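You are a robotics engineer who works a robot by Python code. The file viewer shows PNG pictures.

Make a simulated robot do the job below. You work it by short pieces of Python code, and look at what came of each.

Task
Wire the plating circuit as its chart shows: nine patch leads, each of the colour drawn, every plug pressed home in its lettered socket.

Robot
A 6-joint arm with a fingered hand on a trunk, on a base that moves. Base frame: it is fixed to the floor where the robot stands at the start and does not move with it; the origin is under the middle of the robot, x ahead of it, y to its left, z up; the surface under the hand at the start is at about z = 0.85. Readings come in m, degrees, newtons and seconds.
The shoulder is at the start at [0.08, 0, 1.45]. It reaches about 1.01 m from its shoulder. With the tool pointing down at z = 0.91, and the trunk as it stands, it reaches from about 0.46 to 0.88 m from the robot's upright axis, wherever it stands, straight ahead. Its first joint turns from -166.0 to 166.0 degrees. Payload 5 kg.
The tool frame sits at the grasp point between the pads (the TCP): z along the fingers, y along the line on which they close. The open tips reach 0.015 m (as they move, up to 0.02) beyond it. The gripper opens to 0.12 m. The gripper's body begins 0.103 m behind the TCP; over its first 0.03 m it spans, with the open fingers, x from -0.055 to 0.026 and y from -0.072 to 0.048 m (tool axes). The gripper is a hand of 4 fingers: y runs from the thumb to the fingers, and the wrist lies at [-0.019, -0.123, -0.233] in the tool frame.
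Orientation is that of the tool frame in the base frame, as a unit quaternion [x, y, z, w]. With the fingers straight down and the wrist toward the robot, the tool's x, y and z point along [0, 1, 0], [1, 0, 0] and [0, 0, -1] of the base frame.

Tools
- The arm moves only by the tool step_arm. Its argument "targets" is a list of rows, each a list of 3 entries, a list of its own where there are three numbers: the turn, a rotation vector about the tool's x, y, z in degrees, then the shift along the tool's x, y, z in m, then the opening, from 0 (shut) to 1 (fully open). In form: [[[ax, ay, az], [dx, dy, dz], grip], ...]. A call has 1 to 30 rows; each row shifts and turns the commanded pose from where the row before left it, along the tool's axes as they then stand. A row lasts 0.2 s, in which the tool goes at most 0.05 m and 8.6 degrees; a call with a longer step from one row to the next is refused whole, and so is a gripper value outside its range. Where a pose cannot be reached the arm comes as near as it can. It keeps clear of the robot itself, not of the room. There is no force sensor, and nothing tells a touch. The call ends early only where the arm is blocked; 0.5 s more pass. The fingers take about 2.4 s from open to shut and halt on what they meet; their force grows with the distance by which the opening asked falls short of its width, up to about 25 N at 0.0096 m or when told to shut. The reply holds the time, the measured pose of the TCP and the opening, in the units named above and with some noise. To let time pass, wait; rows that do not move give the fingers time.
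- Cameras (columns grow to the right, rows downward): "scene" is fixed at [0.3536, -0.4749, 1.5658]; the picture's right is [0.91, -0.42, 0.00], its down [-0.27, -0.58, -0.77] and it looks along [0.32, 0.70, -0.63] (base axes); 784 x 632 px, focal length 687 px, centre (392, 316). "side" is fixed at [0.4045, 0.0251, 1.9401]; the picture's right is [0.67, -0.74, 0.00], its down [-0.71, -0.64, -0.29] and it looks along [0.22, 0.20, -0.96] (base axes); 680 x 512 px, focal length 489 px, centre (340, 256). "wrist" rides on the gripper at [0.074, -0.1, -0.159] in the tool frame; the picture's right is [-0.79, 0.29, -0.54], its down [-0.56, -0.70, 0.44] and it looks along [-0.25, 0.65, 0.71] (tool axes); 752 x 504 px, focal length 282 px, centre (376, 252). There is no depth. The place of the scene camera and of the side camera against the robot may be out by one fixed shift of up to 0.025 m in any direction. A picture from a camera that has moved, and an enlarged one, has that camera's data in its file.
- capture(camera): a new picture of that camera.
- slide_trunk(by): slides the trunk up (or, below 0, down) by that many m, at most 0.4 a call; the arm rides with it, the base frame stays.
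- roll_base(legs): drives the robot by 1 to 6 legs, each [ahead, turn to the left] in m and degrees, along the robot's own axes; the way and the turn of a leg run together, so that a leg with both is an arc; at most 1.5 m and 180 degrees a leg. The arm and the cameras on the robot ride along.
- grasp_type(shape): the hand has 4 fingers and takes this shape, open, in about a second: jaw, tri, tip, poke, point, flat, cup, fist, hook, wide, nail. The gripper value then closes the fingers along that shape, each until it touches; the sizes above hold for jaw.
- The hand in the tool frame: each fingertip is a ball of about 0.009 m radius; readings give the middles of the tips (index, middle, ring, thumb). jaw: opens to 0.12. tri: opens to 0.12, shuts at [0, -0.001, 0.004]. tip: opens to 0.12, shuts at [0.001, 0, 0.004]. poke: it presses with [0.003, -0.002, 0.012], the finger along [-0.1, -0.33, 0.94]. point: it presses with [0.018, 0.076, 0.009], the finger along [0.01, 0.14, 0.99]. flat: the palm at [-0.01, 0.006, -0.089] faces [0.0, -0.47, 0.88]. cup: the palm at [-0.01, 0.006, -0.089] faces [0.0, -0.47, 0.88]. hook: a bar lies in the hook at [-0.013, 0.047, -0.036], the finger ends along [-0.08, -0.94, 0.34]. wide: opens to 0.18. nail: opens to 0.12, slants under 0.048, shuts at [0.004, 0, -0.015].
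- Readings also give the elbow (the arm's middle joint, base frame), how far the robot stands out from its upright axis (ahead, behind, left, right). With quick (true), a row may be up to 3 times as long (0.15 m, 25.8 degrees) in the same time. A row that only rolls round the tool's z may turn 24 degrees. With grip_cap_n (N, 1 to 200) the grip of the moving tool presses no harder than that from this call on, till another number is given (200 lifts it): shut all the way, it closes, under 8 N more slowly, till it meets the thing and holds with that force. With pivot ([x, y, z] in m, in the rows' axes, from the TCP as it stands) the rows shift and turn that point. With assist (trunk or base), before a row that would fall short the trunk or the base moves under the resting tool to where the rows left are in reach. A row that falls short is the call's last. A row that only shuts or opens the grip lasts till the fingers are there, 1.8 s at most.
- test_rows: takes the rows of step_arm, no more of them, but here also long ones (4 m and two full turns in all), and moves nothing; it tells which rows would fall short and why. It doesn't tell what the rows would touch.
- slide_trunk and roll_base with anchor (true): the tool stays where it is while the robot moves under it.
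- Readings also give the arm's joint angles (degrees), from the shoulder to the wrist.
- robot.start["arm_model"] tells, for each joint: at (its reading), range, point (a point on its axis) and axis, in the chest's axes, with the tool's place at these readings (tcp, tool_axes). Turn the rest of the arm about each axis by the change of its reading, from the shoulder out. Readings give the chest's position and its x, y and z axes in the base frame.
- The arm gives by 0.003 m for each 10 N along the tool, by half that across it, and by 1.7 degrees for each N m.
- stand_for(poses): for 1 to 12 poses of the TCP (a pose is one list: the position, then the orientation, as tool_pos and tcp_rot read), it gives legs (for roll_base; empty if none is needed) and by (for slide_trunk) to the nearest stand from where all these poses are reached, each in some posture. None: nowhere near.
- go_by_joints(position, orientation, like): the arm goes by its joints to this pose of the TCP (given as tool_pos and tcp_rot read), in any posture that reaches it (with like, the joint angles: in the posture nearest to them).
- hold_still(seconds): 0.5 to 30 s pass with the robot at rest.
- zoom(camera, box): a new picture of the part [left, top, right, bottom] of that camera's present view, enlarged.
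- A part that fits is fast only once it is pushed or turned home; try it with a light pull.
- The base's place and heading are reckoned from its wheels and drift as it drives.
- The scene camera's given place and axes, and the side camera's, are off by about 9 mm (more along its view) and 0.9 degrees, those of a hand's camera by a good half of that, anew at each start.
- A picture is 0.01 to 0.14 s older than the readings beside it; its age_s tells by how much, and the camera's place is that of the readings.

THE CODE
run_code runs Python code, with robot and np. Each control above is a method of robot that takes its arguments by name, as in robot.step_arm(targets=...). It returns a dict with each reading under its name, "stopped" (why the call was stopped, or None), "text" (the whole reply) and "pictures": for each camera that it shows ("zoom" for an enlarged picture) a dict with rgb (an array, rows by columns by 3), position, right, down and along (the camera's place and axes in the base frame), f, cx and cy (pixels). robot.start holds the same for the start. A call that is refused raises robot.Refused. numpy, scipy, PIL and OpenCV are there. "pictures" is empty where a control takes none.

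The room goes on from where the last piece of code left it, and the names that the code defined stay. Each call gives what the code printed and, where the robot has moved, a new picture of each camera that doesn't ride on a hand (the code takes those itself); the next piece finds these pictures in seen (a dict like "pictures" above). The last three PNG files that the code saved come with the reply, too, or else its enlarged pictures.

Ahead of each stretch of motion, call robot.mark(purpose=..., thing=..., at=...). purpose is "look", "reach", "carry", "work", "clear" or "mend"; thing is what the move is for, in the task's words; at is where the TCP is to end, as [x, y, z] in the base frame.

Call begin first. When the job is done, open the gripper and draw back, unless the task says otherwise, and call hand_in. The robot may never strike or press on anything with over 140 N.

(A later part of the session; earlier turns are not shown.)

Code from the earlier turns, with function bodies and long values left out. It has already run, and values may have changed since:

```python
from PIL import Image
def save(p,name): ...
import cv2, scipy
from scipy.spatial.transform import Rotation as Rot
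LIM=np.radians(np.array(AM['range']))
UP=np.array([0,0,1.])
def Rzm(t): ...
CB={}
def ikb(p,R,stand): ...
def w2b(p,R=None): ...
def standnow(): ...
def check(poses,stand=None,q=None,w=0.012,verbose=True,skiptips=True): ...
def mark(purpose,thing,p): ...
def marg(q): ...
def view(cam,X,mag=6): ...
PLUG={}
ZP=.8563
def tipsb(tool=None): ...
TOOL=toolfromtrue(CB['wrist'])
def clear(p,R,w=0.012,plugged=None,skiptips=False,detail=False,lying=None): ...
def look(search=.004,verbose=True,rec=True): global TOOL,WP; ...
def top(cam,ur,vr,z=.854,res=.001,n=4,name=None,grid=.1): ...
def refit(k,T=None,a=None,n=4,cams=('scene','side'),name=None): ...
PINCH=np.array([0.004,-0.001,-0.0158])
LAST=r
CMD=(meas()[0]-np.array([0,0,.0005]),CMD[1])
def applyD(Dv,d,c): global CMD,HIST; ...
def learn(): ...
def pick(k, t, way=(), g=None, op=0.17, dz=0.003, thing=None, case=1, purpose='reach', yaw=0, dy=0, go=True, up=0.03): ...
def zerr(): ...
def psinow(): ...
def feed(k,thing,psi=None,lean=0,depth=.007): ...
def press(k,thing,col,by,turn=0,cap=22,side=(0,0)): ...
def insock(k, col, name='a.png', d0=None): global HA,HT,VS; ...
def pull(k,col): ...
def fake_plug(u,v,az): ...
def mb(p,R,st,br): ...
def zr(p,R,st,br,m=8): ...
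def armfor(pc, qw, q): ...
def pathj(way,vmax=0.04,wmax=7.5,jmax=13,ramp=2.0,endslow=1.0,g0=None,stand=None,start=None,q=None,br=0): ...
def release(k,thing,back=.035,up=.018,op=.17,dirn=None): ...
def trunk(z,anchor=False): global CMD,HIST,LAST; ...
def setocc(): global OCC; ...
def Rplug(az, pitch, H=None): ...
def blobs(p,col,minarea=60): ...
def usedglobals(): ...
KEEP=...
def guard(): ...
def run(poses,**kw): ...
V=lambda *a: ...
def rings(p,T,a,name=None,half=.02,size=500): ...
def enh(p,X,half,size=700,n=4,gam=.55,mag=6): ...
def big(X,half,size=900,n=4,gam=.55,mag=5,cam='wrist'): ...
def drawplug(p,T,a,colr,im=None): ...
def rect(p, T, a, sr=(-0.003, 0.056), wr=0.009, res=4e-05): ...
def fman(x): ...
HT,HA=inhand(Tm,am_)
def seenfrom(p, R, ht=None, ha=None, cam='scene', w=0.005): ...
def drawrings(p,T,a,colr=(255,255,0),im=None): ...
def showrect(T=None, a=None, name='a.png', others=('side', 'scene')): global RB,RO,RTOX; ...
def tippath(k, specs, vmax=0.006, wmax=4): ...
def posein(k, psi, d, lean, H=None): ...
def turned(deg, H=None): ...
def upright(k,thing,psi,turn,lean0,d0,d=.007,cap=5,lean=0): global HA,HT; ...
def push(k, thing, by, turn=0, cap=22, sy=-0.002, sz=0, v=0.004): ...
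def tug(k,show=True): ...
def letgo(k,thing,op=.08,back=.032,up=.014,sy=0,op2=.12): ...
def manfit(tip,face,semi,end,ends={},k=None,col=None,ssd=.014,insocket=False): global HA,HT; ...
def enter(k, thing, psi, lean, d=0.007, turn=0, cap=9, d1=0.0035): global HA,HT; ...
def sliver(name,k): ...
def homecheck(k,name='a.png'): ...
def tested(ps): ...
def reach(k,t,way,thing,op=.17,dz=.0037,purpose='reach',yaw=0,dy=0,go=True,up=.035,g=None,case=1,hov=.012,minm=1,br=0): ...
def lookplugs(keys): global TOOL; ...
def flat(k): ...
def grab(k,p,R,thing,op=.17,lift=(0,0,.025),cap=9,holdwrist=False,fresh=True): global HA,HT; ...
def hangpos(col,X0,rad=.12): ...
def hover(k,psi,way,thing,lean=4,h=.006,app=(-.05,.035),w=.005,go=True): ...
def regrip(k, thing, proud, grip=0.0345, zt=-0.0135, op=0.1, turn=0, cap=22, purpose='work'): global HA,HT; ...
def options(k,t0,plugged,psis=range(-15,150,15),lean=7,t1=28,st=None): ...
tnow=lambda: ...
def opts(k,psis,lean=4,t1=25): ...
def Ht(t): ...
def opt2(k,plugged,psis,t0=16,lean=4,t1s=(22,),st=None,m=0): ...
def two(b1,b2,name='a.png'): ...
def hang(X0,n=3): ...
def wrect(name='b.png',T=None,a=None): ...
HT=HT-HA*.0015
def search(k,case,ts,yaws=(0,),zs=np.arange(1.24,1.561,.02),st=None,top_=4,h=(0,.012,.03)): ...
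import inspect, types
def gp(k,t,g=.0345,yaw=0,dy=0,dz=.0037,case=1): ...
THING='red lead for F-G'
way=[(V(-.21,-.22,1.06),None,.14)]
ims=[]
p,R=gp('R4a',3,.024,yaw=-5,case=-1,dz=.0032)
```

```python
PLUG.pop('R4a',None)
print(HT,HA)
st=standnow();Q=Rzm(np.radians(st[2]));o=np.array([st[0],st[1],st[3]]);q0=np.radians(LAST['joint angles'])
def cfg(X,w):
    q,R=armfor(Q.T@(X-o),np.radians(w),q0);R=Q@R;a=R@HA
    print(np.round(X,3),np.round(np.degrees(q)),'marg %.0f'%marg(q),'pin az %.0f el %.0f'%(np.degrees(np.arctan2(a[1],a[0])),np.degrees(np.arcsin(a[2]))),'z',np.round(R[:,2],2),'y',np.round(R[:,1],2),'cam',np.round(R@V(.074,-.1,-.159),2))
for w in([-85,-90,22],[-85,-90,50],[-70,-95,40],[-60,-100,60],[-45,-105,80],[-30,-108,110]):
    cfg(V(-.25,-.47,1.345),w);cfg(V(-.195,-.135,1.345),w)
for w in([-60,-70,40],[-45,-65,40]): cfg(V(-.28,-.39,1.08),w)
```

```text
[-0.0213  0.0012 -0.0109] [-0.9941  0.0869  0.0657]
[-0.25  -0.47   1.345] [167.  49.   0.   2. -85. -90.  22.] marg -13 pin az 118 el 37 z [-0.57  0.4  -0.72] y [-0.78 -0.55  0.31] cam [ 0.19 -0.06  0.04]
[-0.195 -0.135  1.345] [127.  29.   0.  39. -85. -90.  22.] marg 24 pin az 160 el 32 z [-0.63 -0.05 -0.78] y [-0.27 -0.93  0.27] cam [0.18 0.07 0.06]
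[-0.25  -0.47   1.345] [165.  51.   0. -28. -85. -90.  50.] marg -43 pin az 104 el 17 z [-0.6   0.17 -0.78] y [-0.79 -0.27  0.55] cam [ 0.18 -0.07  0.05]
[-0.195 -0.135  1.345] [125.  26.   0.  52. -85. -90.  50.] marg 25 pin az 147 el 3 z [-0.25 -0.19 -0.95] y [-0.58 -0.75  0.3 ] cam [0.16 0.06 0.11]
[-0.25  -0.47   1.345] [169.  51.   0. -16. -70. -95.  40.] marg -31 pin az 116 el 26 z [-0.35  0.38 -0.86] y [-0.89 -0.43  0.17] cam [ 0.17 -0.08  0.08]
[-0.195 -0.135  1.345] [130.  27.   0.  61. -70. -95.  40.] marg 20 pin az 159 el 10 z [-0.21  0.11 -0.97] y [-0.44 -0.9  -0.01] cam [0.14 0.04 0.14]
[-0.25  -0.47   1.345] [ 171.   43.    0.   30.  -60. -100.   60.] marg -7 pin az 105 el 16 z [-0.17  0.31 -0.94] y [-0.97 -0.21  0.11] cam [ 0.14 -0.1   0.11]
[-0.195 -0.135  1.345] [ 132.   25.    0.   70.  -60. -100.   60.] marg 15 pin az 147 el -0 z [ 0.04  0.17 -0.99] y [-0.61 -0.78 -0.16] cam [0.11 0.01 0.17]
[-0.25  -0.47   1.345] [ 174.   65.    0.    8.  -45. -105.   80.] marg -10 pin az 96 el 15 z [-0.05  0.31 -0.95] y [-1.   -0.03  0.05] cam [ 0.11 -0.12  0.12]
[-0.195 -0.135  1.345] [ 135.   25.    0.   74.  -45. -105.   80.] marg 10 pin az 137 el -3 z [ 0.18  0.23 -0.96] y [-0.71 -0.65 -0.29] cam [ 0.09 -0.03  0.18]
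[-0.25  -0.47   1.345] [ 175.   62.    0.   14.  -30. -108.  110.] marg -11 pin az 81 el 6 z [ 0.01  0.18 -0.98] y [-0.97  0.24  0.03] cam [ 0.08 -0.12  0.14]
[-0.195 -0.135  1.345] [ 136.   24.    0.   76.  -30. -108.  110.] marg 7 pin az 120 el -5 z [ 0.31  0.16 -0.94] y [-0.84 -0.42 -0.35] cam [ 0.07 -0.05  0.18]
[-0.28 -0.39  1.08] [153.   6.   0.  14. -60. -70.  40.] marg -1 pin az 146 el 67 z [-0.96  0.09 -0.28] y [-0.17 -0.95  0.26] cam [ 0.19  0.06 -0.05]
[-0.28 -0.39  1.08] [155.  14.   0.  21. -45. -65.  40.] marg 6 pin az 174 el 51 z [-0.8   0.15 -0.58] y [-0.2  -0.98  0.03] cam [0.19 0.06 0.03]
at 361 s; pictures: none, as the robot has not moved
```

```python
print(robot.start['arm_model']); print(np.degrees(LIM))
for w in([85,-90,22],[60,-60,-124],[70,-90,-124],[85,-90,-158],[85,-90,160],[60,-95,160],[40,-100,160]):
    cfg(V(-.25,-.47,1.345),w);cfg(V(-.195,-.135,1.345),w)
```

```text
{'at': [-57.4, 24.45, 0.0, 117.45, -34.15, -115.17, 35.11], 'range': [[-164.0, 164.0], [-66.0, 124.0], [0.0, 0.0], [2.0, 147.0], [-164.0, 164.0], [-115.0, 115.0], [-172.0, 172.0]], 'point': [[0.0799, -0.0002, 0.1051], [0.0799, -0.0002, 0.0001], [0.1072, 0.0424, -0.1111], [0.1897, 0.1715, -0.3545], [0.2423, 0.2537, -0.2927], [0.3191, 0.3738, -0.1108], [0.3614, 0.3739, -0.1666]], 'axis': [[0.0001, 0.0001, -1.0], [0.8424, -0.5388, 0.0], [0.0, 0.0, 0.0], [0.8424, -0.5388, 0.0], [0.3324, 0.5197, 0.7871], [0.4592, -0.8181, 0.3462], [0.6043, 0.0019, -0.7968]], 'slides': [False, False, False, False, False, False, False], 'tcp': [0.4427, 0.3938, -0.3434], 'tool_axes': [[-0.0011, 1.0, 0.0016], [1.0, 0.0011, 0.0031], [0.0031, 0.0016, -1.0]]}
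[[-164.  164.]
 [ -66.  124.]
 [   0.    0.]
 [   2.  147.]
 [-164.  164.]
 [-115.  115.]
 [-172.  172.]]
[-0.25  -0.47   1.345] [164.   2.   0. 186.  85. -90.  22.] marg -39 pin az -44 el 9 z [ 0.25 -0.06 -0.97] y [0.73 0.66 0.15] cam [-0.16 -0.    0.12]
[-0.195 -0.135  1.345] [161.  37.   0. 220.  85. -90.  22.] marg -73 pin az -84 el 54 z [ 0.98 -0.17 -0.11] y [0.21 0.75 0.63] cam [-0.17  0.   -0.1 ]
[-0.25  -0.47   1.345] [  26.  -66.    0.  186.   60.  -60. -124.] marg -101 pin az -150 el 33 z [-0.32  0.88  0.35] y [-0.69  0.04 -0.72] cam [ 0.17 -0.11 -0.03]
[-0.195 -0.135  1.345] [ 156.   -1.    0.  111.   60.  -60. -124.] marg 8 pin az 62 el 41 z [ 0.93 -0.04 -0.37] y [-0.19  0.79 -0.58] cam [-0.15 -0.12  0.06]
[-0.25  -0.47   1.345] [  26.  -66.    0.  186.   70.  -90. -124.] marg -101 pin az -166 el 15 z [-0.33  0.94 -0.08] y [-0.3  -0.18 -0.94] cam [ 0.15 -0.11  0.08]
[-0.195 -0.135  1.345] [ 150.   18.    0.   91.   70.  -90. -124.] marg 14 pin az 74 el 18 z [ 0.67  0.12 -0.74] y [-0.69  0.48 -0.55] cam [-0.06 -0.13  0.14]
[-0.25  -0.47   1.345] [  26.  -66.    0.  186.   85.  -90. -158.] marg -101 pin az -130 el -17 z [-0.78  0.61 -0.12] y [ 0.22  0.09 -0.97] cam [ 0.15 -0.05  0.13]
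[-0.195 -0.135  1.345] [  26.  -66.    0.  186.   85.  -90. -158.] marg -101 pin az -130 el -17 z [-0.78  0.61 -0.12] y [ 0.22  0.09 -0.97] cam [ 0.15 -0.05  0.13]
[-0.25  -0.47   1.345] [ 95. -32.   0. 186.  85. -90. 160.] marg -39 pin az -142 el -78 z [-0.55  0.83 -0.08] y [ 0.81  0.51 -0.29] cam [ 0.02 -0.17  0.11]
[-0.195 -0.135  1.345] [ 95. -32.   0. 186.  85. -90. 160.] marg -39 pin az -142 el -78 z [-0.55  0.83 -0.08] y [ 0.81  0.51 -0.29] cam [ 0.02 -0.17  0.11]
[-0.25  -0.47   1.345] [ 26. -66.   0. 186.  60. -95. 160.] marg -101 pin az -123 el -39 z [-0.78  0.59 -0.2 ] y [ 0.47  0.34 -0.81] cam [ 0.11 -0.07  0.15]
[-0.195 -0.135  1.345] [ 26. -64.   0. 186.  60. -95. 160.] marg -95 pin az -124 el -41 z [-0.78  0.6  -0.17] y [ 0.47  0.38 -0.8 ] cam [ 0.11 -0.08  0.15]
[-0.25  -0.47   1.345] [ 129.    2.    0.  220.   40. -100.  160.] marg -73 pin az 123 el -43 z [0.49 0.8  0.33] y [ 0.72 -0.16 -0.68] cam [-0.11 -0.15  0.06]
[-0.195 -0.135  1.345] [ 146.   18.    0.   92.   40. -100.  160.] marg 12 pin az 125 el -3 z [ 0.57  0.44 -0.7 ] y [-0.6  -0.36 -0.71] cam [ 0.01 -0.09  0.18]
at 361 s; pictures: none, as the robot has not moved
```

```python
print(usedglobals())
```

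```text
['AX', 'BQ', 'Bt', 'CAM', 'CB', 'CHR', 'CMD', 'CPAR', 'CPTS', 'CREF', 'DIM', 'G', 'GRIP', 'HA', 'HE', 'HIST', 'HS', 'HT', 'JI', 'LAST', 'LIM', 'NOMP', 'NOMR', 'OCC', 'PA_', 'PINCH', 'PLUG', 'PLUGGED', 'PRI', 'PT', 'PT_', 'R0', 'RS', 'SIZE', 'SOCK', 'STAND', 'STANDS', 'T', 'TIPOBS', 'TOOL', 'UP', 'VIEWS', 'VS', 'WP', 'WT', 'ZP', 'ZS', 'ZT', 'q0', 'r_', 'robot', 'tcp0', 'x']
at 361 s; pictures: none, as the robot has not moved
```

```python
guard();print(np.degrees(q0),list(KEEP))
def cfg(X,w,st=None):
    st=st or standnow();Q_=Rzm(np.radians(st[2]));o_=np.array([st[0],st[1],st[3]])
    q,R=armfor(Q_.T@(X-o_),np.radians(w),np.radians([30,10,0,110,0,0,0]));R=Q_@R;a=R@HA
    print(np.round(X,3),np.round(np.degrees(q)),'marg %.0f'%marg(q),'pin az %.0f el %.0f'%(np.degrees(np.arctan2(a[1],a[0])),np.degrees(np.arcsin(a[2]))),'z',np.round(R[:,2],2),'y',np.round(R[:,1],2),'cam',np.round(R@V(.074,-.1,-.159),2))
cfg(w2b(*CMD)[0],LAST['joint angles'][4:])
for w in([-85,-90,22],[-85,-90,50],[-70,-95,40],[-60,-100,60],[-45,-105,80],[-30,-108,110]):
    cfg(V(-.25,-.47,1.345),w);cfg(V(-.195,-.135,1.345),w)
for w in([-60,-70,40],[-45,-65,40]): cfg(V(-.28,-.39,1.08),w)
```

```text
restored q0
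[ -57.4    24.45    0.    117.45  -34.15 -115.17   35.11] ['AX', 'CAM', 'CHR', 'CPAR', 'CPTS', 'CREF', 'DIM', 'G', 'JI', 'LIM', 'NOMP', 'NOMR', 'PINCH', 'PT', 'R0', 'RS', 'SIZE', 'SOCK', 'UP', 'WT', 'ZP', 'ZS', 'ZT', 'q0', 'tcp0', 'r_']
[-0.316 -0.479  0.851] [ 61.   2.   0.  83. -21. -54.  32.] marg 58 pin az -151 el -1 z [-0.05 -0.02 -1.  ] y [ 0.4  -0.92 -0.01] cam [0.04 0.12 0.16]
[-0.25  -0.47   1.345] [ 32.  23.   0. 111. -85. -90.  22.] marg 25 pin az 179 el 25 z [-0.36 -0.71 -0.6 ] y [ 0.22 -0.69  0.69] cam [ 0.1   0.17 -0.  ]
[-0.195 -0.135  1.345] [-11.  12.   0. 128. -85. -90.  22.] marg 19 pin az -138 el 19 z [ 0.28 -0.74 -0.62] y [ 0.56 -0.39  0.73] cam [-0.04  0.2   0.  ]
[-0.25  -0.47   1.345] [ 32.  20.   0. 115. -85. -90.  50.] marg 25 pin az 176 el -3 z [-0.07 -0.76 -0.65] y [-0.17 -0.63  0.76] cam [0.1  0.17 0.03]
[-0.195 -0.135  1.345] [-11.   9.   0. 131. -85. -90.  50.] marg 16 pin az -140 el -8 z [ 0.51 -0.57 -0.64] y [ 0.25 -0.61  0.75] cam [-0.05  0.19  0.04]
[-0.25  -0.47   1.345] [ 35.  22.   0. 123. -70. -95.  40.] marg 20 pin az -178 el -6 z [ 0.04 -0.61 -0.79] y [-0.12 -0.79  0.6 ] cam [0.08 0.17 0.07]
[-0.195 -0.135  1.345] [ -7.  11.   0. 139. -70. -95.  40.] marg 8 pin az -135 el -11 z [ 0.51 -0.39 -0.77] y [ 0.4  -0.68  0.61] cam [-0.06  0.18  0.07]
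[-0.25  -0.47   1.345] [  39.   21.    0.  129.  -60. -100.   60.] marg 15 pin az 176 el -30 z [ 0.34 -0.52 -0.78] y [-0.39 -0.84  0.38] cam [0.05 0.15 0.12]
[-0.195 -0.135  1.345] [  -3.   11.    0.  144.  -60. -100.   60.] marg 3 pin az -142 el -35 z [ 0.66 -0.13 -0.74] y [ 0.24 -0.9   0.37] cam [-0.08  0.14  0.12]
[-0.25  -0.47   1.345] [  44.   20.    0.  135.  -45. -105.   80.] marg 10 pin az 158 el -51 z [ 0.62 -0.41 -0.68] y [-0.53 -0.85  0.03] cam [-0.    0.12  0.16]
[-0.195 -0.135  1.345] [   3.   10.    0.  149.  -45. -105.   80.] marg -2 pin az -161 el -55 z [ 0.78  0.11 -0.62] y [ 0.16 -0.99  0.02] cam [-0.09  0.09  0.15]
[-0.25  -0.47   1.345] [  49.   19.    0.  138.  -30. -108.  110.] marg 7 pin az 105 el -58 z [ 0.81 -0.38 -0.44] y [-0.56 -0.71 -0.43] cam [-0.06  0.09  0.17]
[-0.195 -0.135  1.345] [   9.    9.    0.  152.  -30. -108.  110.] marg -5 pin az 141 el -61 z [ 0.9   0.23 -0.38] y [ 0.05 -0.9  -0.44] cam [-0.11  0.03  0.16]
[-0.28 -0.39  1.08] [ 30.  -9.   0. 116. -60. -70.  40.] marg 15 pin az -147 el 20 z [-0.04 -0.6  -0.8 ] y [ 0.55 -0.68  0.48] cam [0.01 0.19 0.05]
[-0.28 -0.39  1.08] [ 37. -11.   0. 122. -45. -65.  40.] marg 10 pin az -144 el 6 z [ 0.12 -0.44 -0.89] y [ 0.49 -0.76  0.44] cam [-0.    0.18  0.09]
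at 361 s; pictures: none, as the robot has not moved
```

```python
print(CB['scene']['position'])
cp,cR=w2b(*CMD)
way=[(V(-.334,-.452,.854),None,0),(V(-.338,-.375,.860),Rzm(np.radians(-4))@cR,0),(V(-.32,-.345,.90),None,0),(V(-.30,-.36,.96),V(-42,-58,25),0)]
ps=pathj(way,vmax=.02);mm,dq,cl,_=check(ps,w=.004)
assert mm>3
mark('carry',THING,V(-.27,-.19,.85));run(ps,grip_cap_n=9);look();save(WP,'a.png')
```

```text
[-0.6982 -0.7113  1.5552]
rows 14 margin 5 maxdq 5 elbow z 1.15 clear (0.0125, 'table', 'thumb', 0) q_end [ 36. -13.   0. 108. -42. -58.  25.]
t 364.6 at [-0.2985 -0.3606  0.9608] err mm [ 1.5 -0.6  0.8] deg [-0.02  0.05  0.13] grip 0.0041 chest z 1.5606
no landmarks
at 365 s; pictures: scene, side, a.png
```

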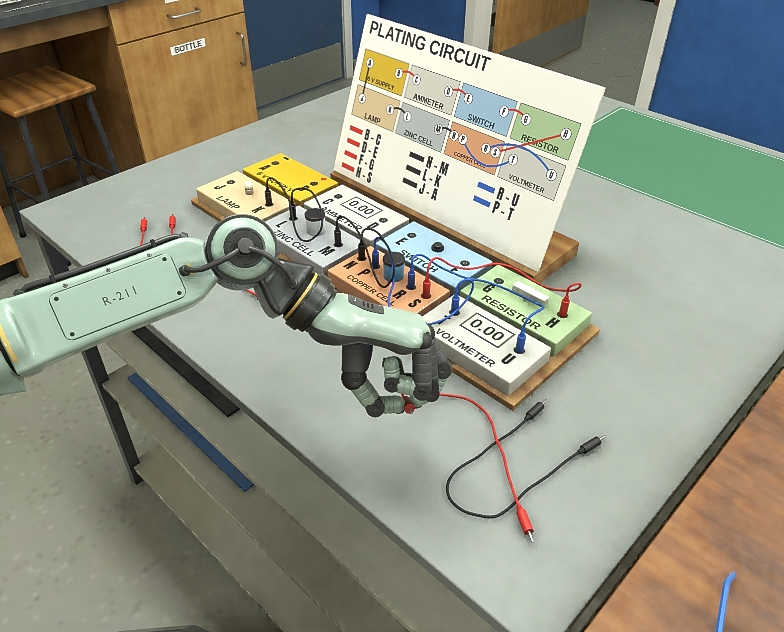

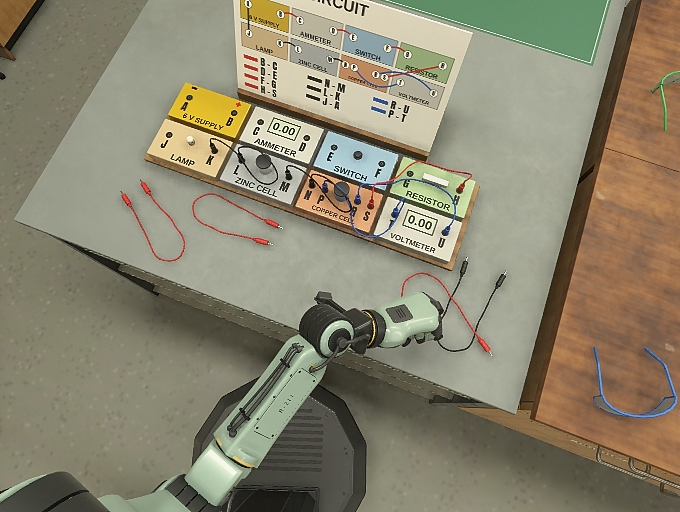

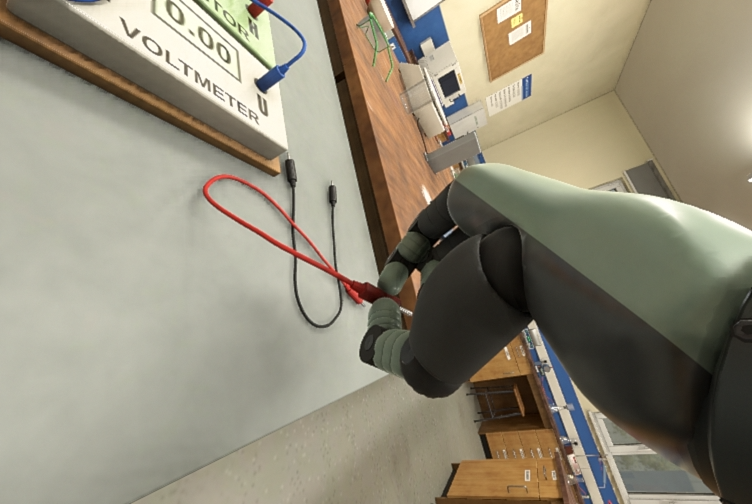

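```python
way=[(V(-.275,-.41,1.12),V(-65,-62,18),0),(V(-.275,-.47,1.26),None,0),(V(-.275,-.48,1.35),V(-85,-80,12),0)]
ps=pathj(way,vmax=.03,endslow=3);mm,dq,cl,_=check(ps,w=.004);cfg(way[-1][0],way[-1][1])
assert mm>3
run(ps,grip_cap_n=9);look();save(WP,'a.png');print(LAST['fingertips'])
```

```text
rows 18 margin 6 maxdq 4 elbow z 1.15 clear (0.1168, 'table', 'thumb', 0) q_end [ 34.  16.   0. 117. -85. -80.  12.]
[-0.275 -0.48   1.35 ] [ 34.  16.   0. 117. -85. -80.  12.] marg 30 pin az -178 el 37 z [-0.4  -0.8  -0.45] y [ 0.42 -0.59  0.68] cam [ 0.08  0.18 -0.04]
t 368.5 at [-0.2733 -0.4797  1.3514] err mm [1.7 0.3 1.4] deg [-0.05  0.42  0.24] grip 0.004 chest z 1.5606
no landmarks
[[0.0052, 0.0101, -0.0134], [-0.0108, -0.0026, -0.0689], [-0.0327, -0.0043, -0.0779], [0.0016, -0.0132, -0.0161]]
at 371 s; pictures: scene, side, a.png
```

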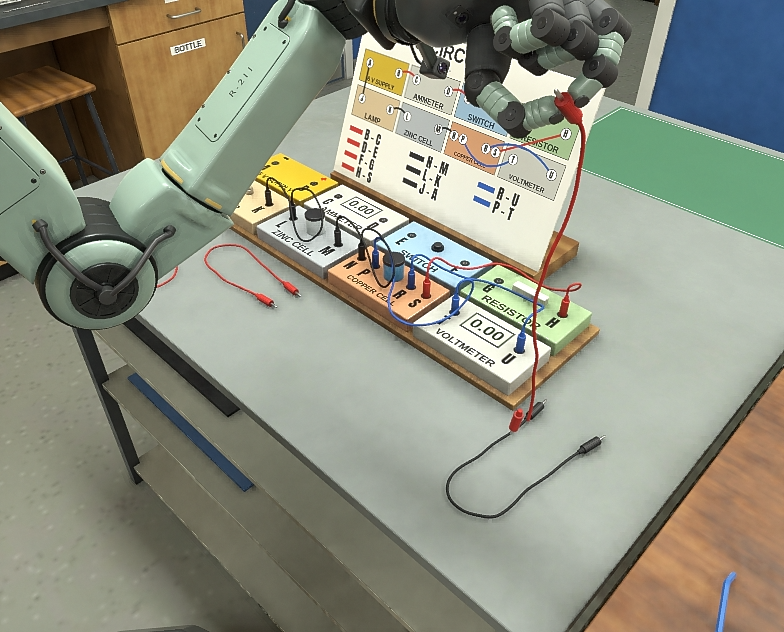

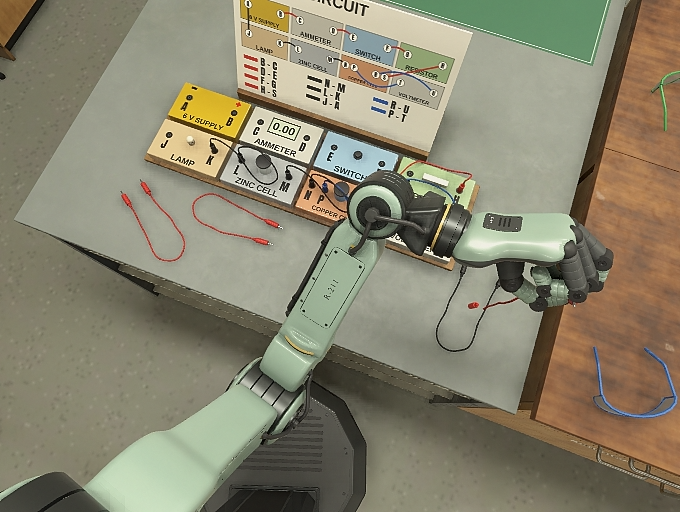

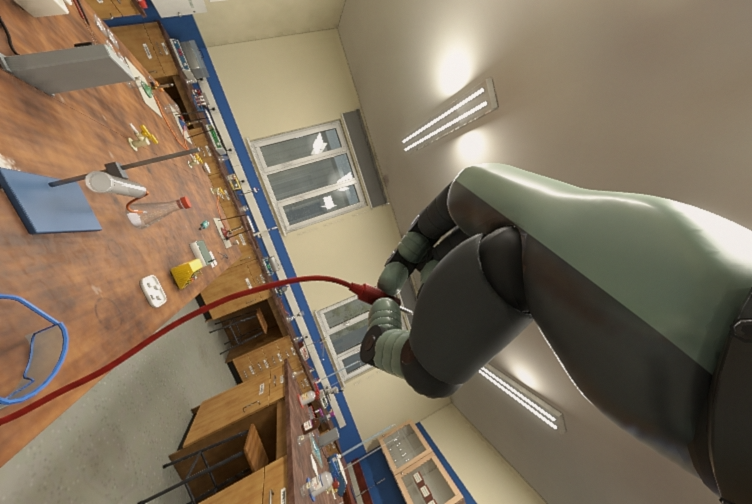

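```python
ims=[]
for i in range(3):
    a_=robot.zoom(camera='scene',box=[470,360,590,460])['pictures']['zoom']['rgb'];b_=robot.zoom(camera='side',box=[440,270,540,350])['pictures']['zoom']['rgb']
    ims.append(np.vstack([cv2.resize(a_,(400,320)),cv2.resize(b_,(400,320))]))
Image.fromarray(np.hstack(ims)).save('b.png')
showrect()
```

```text
expected semi px -74 end px {'side': array([231., 628.]), 'scene': array([769., 732.])}
at 377 s; pictures: b.png, a.png
```

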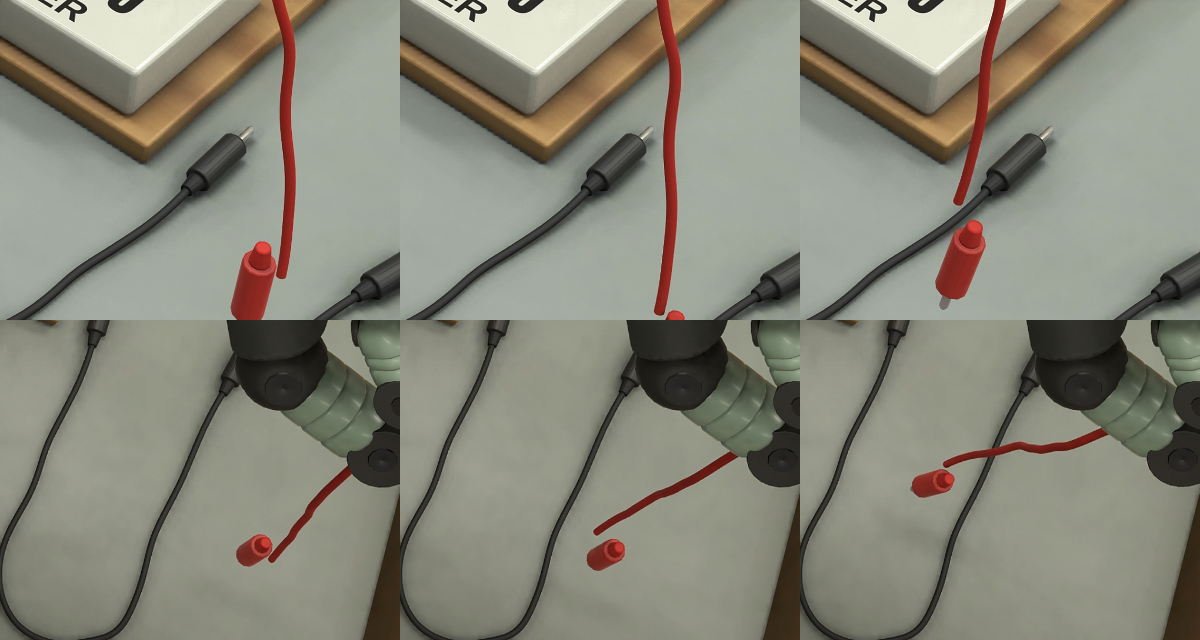

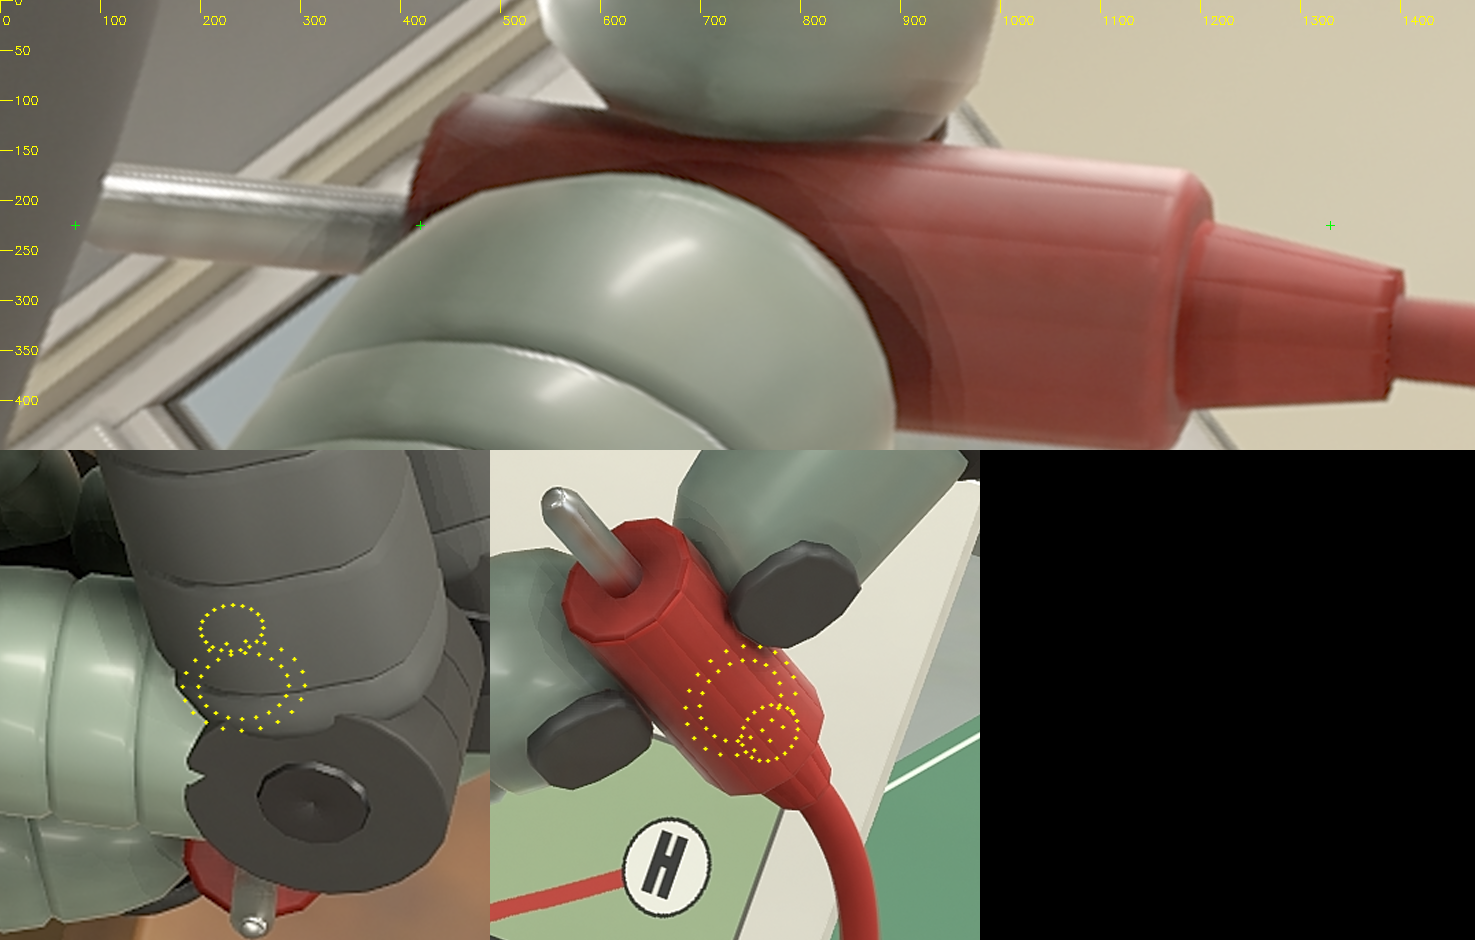

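```python
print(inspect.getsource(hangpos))
manfit((85,203),(430,232),None,(1385,335),{'scene':(800,785)})
Xs=[]
for i in range(8):
    try: Xs.append(hangpos('R',V(-.22,-.48,.92)))
    except Exception as e: print(e)
print(np.round(Xs,3))
```

```text
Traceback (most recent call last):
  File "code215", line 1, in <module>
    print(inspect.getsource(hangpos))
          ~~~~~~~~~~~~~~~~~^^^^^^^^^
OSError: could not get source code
at 377 s; pictures: none, as the robot has not moved
```

```python
manfit((85,203),(430,232),None,(1385,335),{'scene':(800,785)})
Xs=[]
for i in range(8):
    try: Xs.append(hangpos('R',V(-.22,-.48,.92)))
    except Exception as e: print(e)
print(Xs)
```

```text
res max 3.1 [] in hand [-0.0201  0.0008 -0.0132] [-0.9891  0.0963 -0.111 ] t=-173.6 tips [12.1 13. ] sd [0.2 0.5 0.2] 
[('taken', [array([-0.2375, -0.4994,  0.9742])]), ('taken', [array([-0.2283, -0.4963,  0.923 ])]), ('taken', [array([-0.2158, -0.4561,  0.9292])]), ('taken', [array([-0.2331, -0.4833,  0.9745])]), ('taken', [array([-0.2292, -0.5033,  0.9321])]), ('taken', [array([-0.224 , -0.4572,  0.9715]), array([-0.2138, -0.4647,  0.9108])]), ('taken', [array([-0.2266, -0.4687,  0.9637])]), ('taken', [array([-0.2353, -0.5055,  0.9535])])]
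at 382 s; pictures: none, as the robot has not moved
```

```python
def laypose(u,v,az,dz=.0005,roll=0):
    R=Rplug(az,0);a=R@HA;R=Rot.from_rotvec(a*np.radians(roll)).as_matrix()@R
    C=HT-HA*((HT-PINCH)@HA);return V(u,v,ZP+dz)-R@C,R
st=standnow()
for az in(105,115,125):
  for roll in(0,4,-4):
    p,R=laypose(-.275,-.195,az,roll=roll);print(az,roll,np.round(np.degrees(ikb(p,R,st)[0])),clear(p,R,.004,detail=True)[:2],np.round(tipsb((p,R))[[0,3],2],4))
for X,w in((V(-.229,-.175,1.345),[-85,-80,12]),(V(-.229,-.20,1.292),[-85,-78,14]),(V(-.232,-.275,1.245),[-80,-77,22]),(V(-.235,-.335,1.18),[-73,-78,38]),(V(-.26,-.35,1.08),[-62,-82,62]),(V(-.29,-.30,.97),[-45,-97,100]),(V(-.28,-.225,.885),[-25,-108,138])): cfg(X,w)
```

```text
105 0 [  21.   20.    0.   56.  -13. -112.  170.] [(0.0024, 'table', 'thumb'), (0.0918, 'pR', 'wrist')] [0.8598 0.8621]
105 4 [  20.   24.    0.   49.  -13. -112.  171.] [(0.0016, 'table', 'thumb'), (0.0762, 'pR', 'wrist')] [0.8606 0.8613]
105 -4 [  21.   17.    0.   62.  -12. -111.  169.] [(0.002, 'table', 'index'), (0.1074, 'pR', 'wrist')] [0.859  0.8629]
115 0 [  19.   18.    0.   60.  -17. -111.  162.] [(0.0024, 'table', 'thumb'), (0.0991, 'cu', 'wrist')] [0.8598 0.8621]
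115 4 [  18.   21.    0.   53.  -19. -112.  163.] [(0.0016, 'table', 'thumb'), (0.0835, 'cu', 'wrist')] [0.8606 0.8613]
115 -4 [  20.   15.    0.   66.  -16. -110.  161.] [(0.002, 'table', 'index'), (0.1119, 'board', 'thumb')] [0.859  0.8629]
125 0 [  17.   15.    0.   64.  -22. -110.  153.] [(0.0024, 'table', 'thumb'), (0.1084, 'cu', 'wrist')] [0.8598 0.8621]
125 4 [  16.   18.    0.   58.  -23. -111.  154.] [(0.0016, 'table', 'thumb'), (0.0938, 'cu', 'wrist')] [0.8606 0.8613]
125 -4 [  18.   13.    0.   69.  -20. -108.  152.] [(0.002, 'table', 'index'), (0.1152, 'board', 'thumb')] [0.859  0.8629]
[-0.229 -0.175  1.345] [ -9.   1.   0. 135. -85. -80.  12.] marg 12 pin az -147 el 39 z [ 0.27 -0.84 -0.46] y [ 0.67 -0.17  0.72] cam [-0.06  0.19 -0.04]
[-0.229 -0.2    1.292] [ -5.  -3.   0. 130. -85. -78.  14.] marg 17 pin az -149 el 47 z [ 0.19 -0.89 -0.42] y [ 0.75 -0.15  0.65] cam [-0.06  0.19 -0.04]
[-0.232 -0.275  1.245] [  7.  -4.   0. 126. -80. -77.  22.] marg 21 pin az -152 el 43 z [ 0.08 -0.85 -0.51] y [ 0.7  -0.32  0.64] cam [-0.03  0.2  -0.02]
[-0.235 -0.335  1.18 ] [ 17.  -3.   0. 119. -73. -78.  38.] marg 26 pin az -156 el 30 z [ 0.03 -0.73 -0.68] y [ 0.53 -0.56  0.63] cam [0.   0.2  0.02]
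[-0.26 -0.35  1.08] [ 23.  -5.   0. 114. -62. -82.  62.] marg 21 pin az -163 el 12 z [ 0.08 -0.49 -0.87] y [ 0.25 -0.83  0.49] cam [0.03 0.18 0.08]
[-0.29 -0.3   0.97] [ 24.  -4.   0. 105. -45. -97. 100.] marg 18 pin az 168 el -6 z [ 0.19 -0.16 -0.97] y [-0.31 -0.95  0.1 ] cam [0.07 0.1  0.16]
[-0.28  -0.225  0.885] [  21.    6.    0.   86.  -25. -108.  138.] marg 7 pin az 134 el -3 z [ 0.2  -0.02 -0.98] y [-0.77 -0.62 -0.15] cam [0.09 0.01 0.18]
at 382 s; pictures: none, as the robot has not moved
```

```python
ps=pathj([(V(-.229,-.172,1.34),V(-85,-80,12),0)],ramp=6.3,vmax=.032);mm,dq,cl,_=check(ps,w=.004);assert mm>3
run(ps,grip_cap_n=9)
Xs=[hangpos('R',V(-.195,-.14,.93)) for i in range(5)];print(Xs)
```

```text
rows 16 margin 12 maxdq 5 elbow z 1.15 clear (0.3789, 'pT', 'cam', 2) q_end [ -9.   1.   0. 135. -85. -80.  12.]
t 387.8 at [-0.2285 -0.1711  1.3419] err mm [0.5 0.9 1.9] deg [-0.04 -0.06 -0.03] grip 0.0047 chest z 1.5606
[('taken', [array([-0.1807, -0.1222,  0.9165])]), ('taken', [array([-0.194 , -0.1407,  0.9528])]), ('taken', [array([-0.1969, -0.16  ,  0.9448])]), ('taken', [array([-0.1827, -0.1286,  0.9173])]), ('taken', [])]
at 390 s; pictures: scene, side
```

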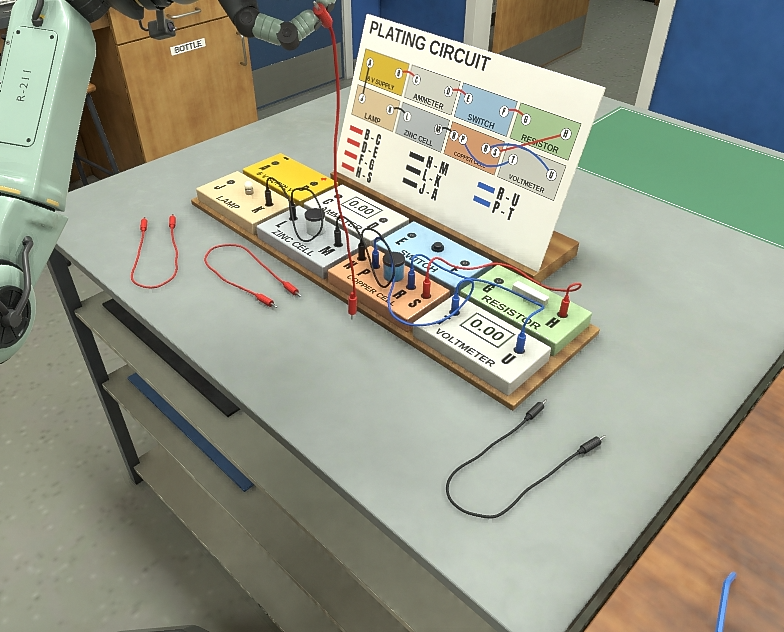

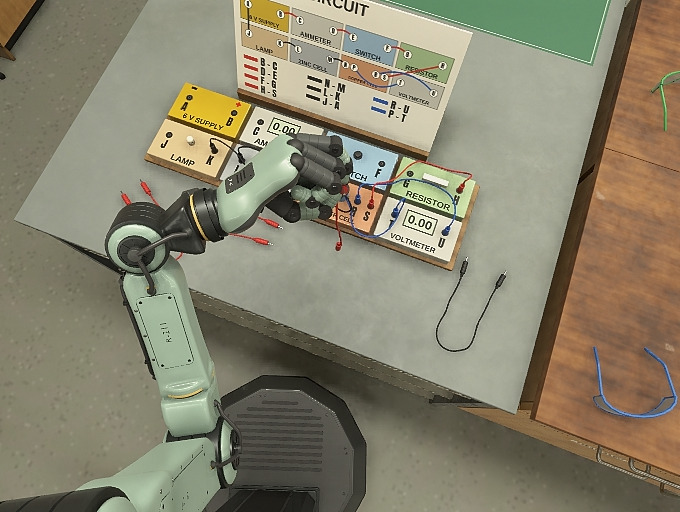

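```python
way=[(V(-.234,-.195,1.292),V(-85,-78,14),0),(V(-.236,-.272,1.245),V(-80,-77,22),0),(V(-.240,-.335,1.18),V(-73,-78,38),0)]
ps=pathj(way,vmax=.02);mm,dq,cl,_=check(ps,w=.004);assert mm>3
run(ps,grip_cap_n=9)
OCC=None;top('scene',(-.38,-.08),(-.5,.0),res=.0005,name='a.png',grid=.05)
```

```text
rows 14 margin 13 maxdq 4 elbow z 1.15 clear (0.3013, 'cu', 'cam', 13) q_end [ 17.  -4.   0. 120. -73. -78.  38.]
t 395.5 at [-0.2396 -0.3347  1.1807] err mm [0.4 0.3 0.7] deg [ 0.19 -0.24 -0.1 ] grip 0.0047 chest z 1.5606
at 396 s; pictures: scene, side, a.png
```

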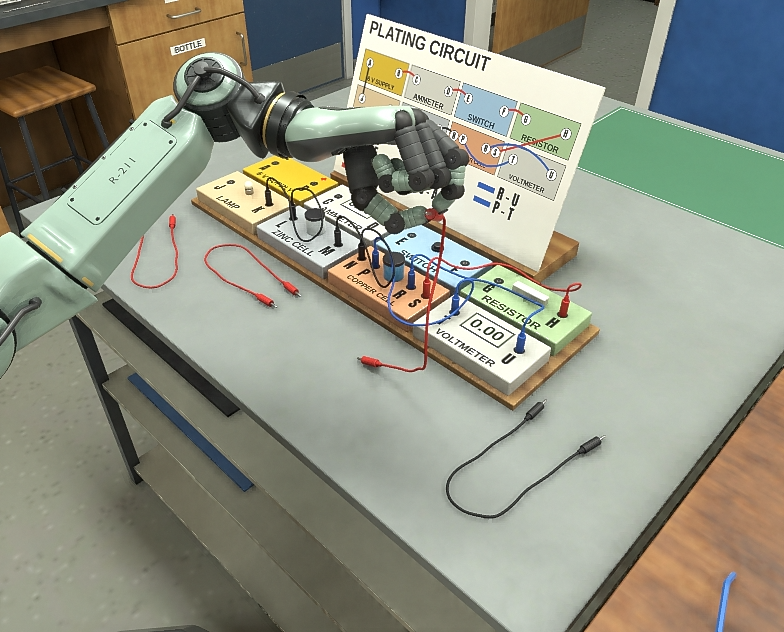

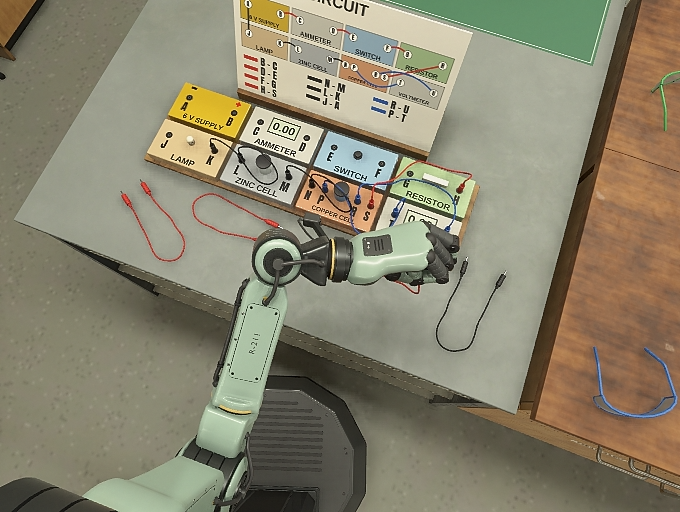

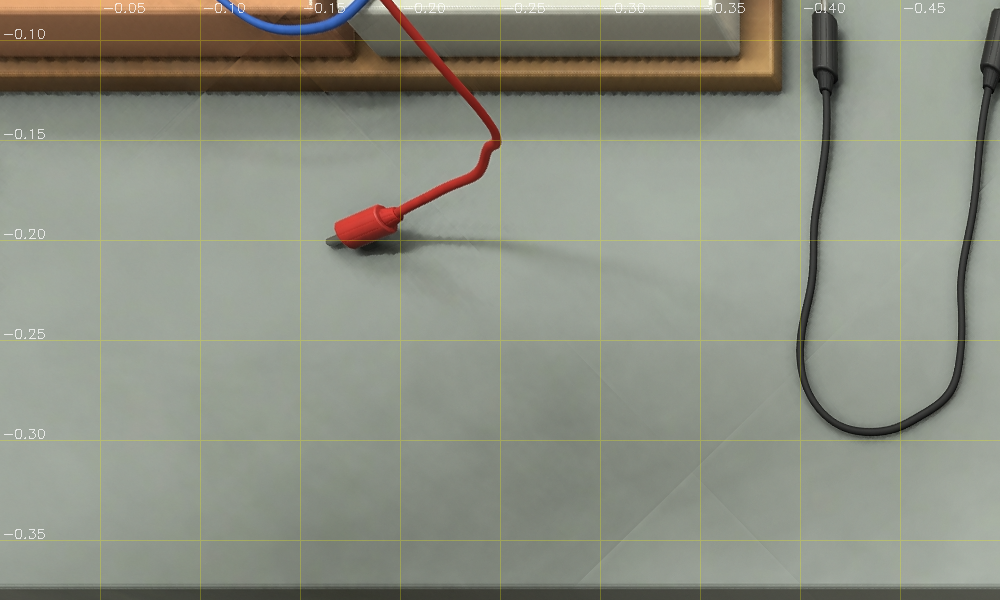

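```python
p,R=laypose(-.278,-.195,116,roll=0)
way=[(V(-.262,-.352,1.08),V(-62,-82,62),0),(V(-.293,-.305,.965),V(-45,-96,104),0),(V(-.285,-.225,.89),V(-26,-107,143),0),(p+UP*.012,R,0)]
ps=pathj(way,vmax=.028,endslow=1.5);mm,dq,cl,_=check(ps,w=.004);print(mb(p+UP*.012,R,standnow(),0));assert mm>1.5
run(ps,grip_cap_n=9);learn();look();showrect();save(WP,'b.png')
```

```text
rows 20 margin 1 maxdq 8 elbow z 1.15 clear (0.0192, 'table', 'thumb', 19) q_end [  19.   17.    0.   64.  -18. -114.  160.]
1.4557913510535159
Traceback (most recent call last):
  File "code220", line 3, in <module>
    ps=pathj(way,vmax=.028,endslow=1.5);mm,dq,cl,_=check(ps,w=.004);print(mb(p+UP*.012,R,standnow(),0));assert mm>1.5
                                                                                                               ^^^^^^
AssertionError
at 396 s; pictures: none, as the robot has not moved
```

```python
wf=np.degrees(ikb(p,R,standnow())[0][4:]);print(wf)
way=[(V(-.262,-.352,1.08),V(-62,-82,62),0),(V(-.293,-.305,.965),V(-45,-96,104),0),(V(-.285,-.225,.89),V(-26,-107,143),0),(p+UP*.012,wf,0)]
ps=pathj(way,vmax=.028,endslow=1.5);mm,dq,cl,_=check(ps,w=.004);assert mm>2.5
run(ps,grip_cap_n=9);learn();look();showrect();save(WP,'b.png')
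```

```text
[ -17.9715 -111.2588  160.7749]
rows 20 margin 4 maxdq 8 elbow z 1.15 clear (0.0214, 'table', 'index', 19) q_end [  19.   12.    0.   72.  -18. -111.  161.]
t 399.9 at [-0.2792 -0.1937  0.859 ] err mm [ 1.  -0.2  1.1] deg [0.   0.08 0.06] grip 0.0046 chest z 1.5606
no landmarks
expected semi px -54 end px {'side': array([358., 685.]), 'scene': array([841., 718.])}
at 400 s; pictures: scene, side, a.png, b.png
```

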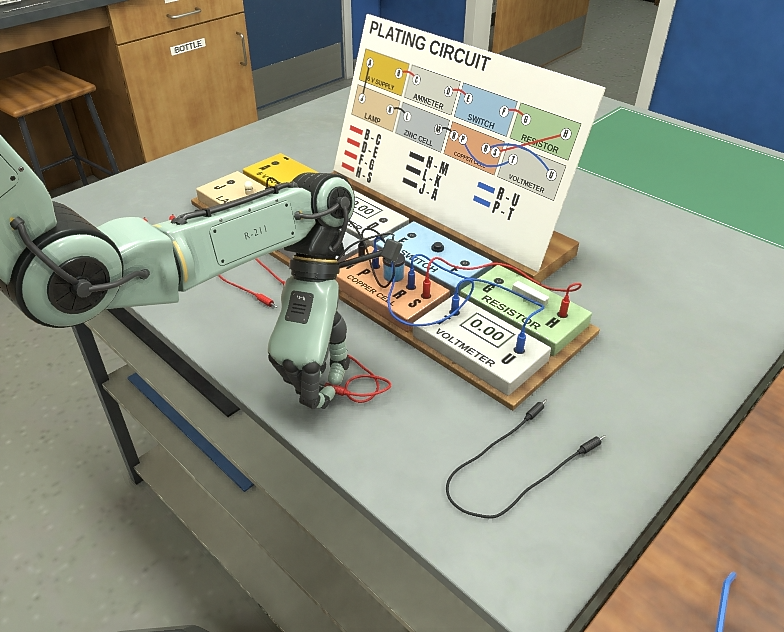

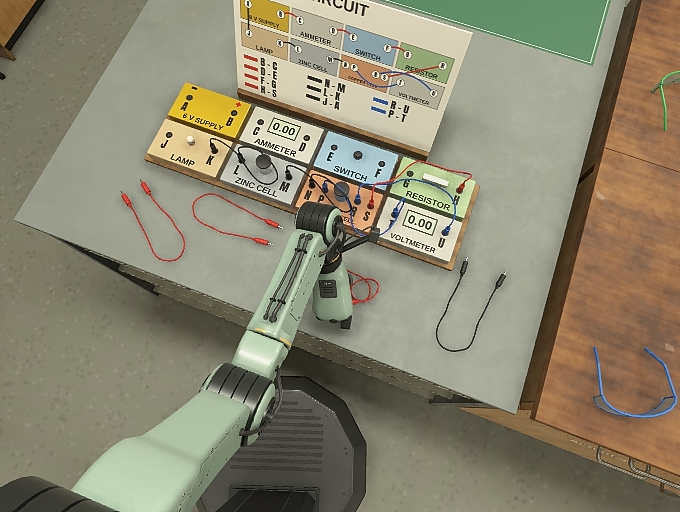

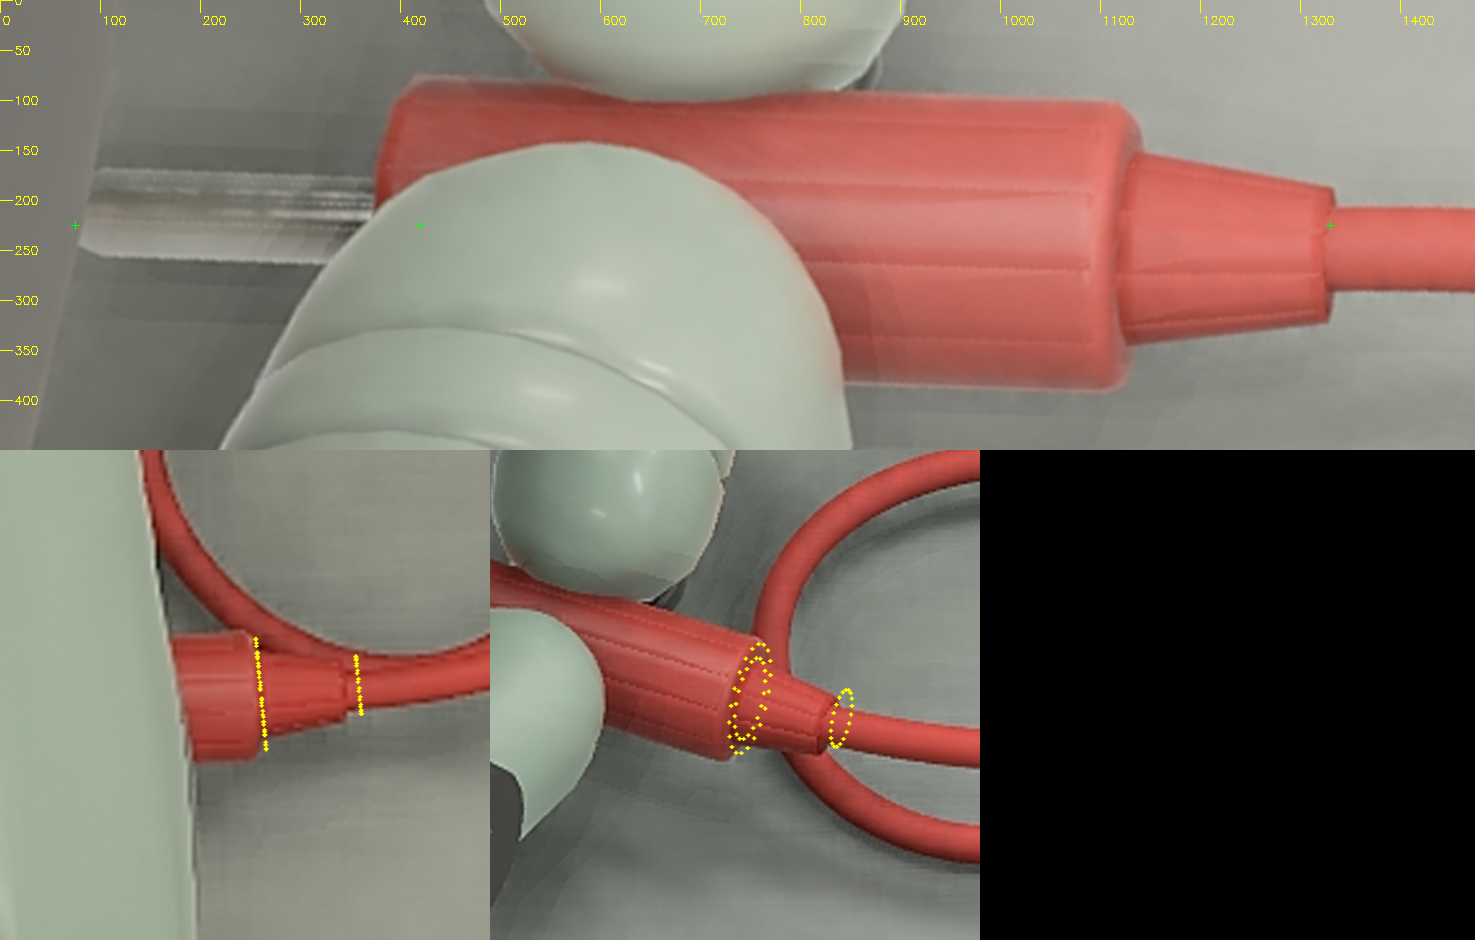

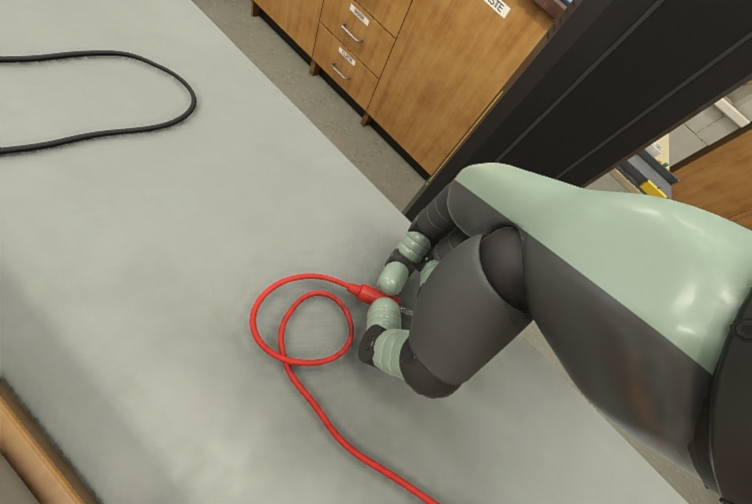

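```python
OCC=None
a_=top('scene',(-.38,-.08),(-.4,.1),res=.0005,grid=.05)
c=CB['wrist'];b_=top('wrist',(-.38,-.08),(-.4,.1),res=.0005,grid=.05)
Image.fromarray(np.vstack([a_,b_])).save('a.png')
save(view('scene',V(-.22,-.17,.87),5),'b.png');save(view('side',V(-.22,-.17,.87),5),'c.png')
```

```text
at 400 s; pictures: a.png, b.png, c.png
```

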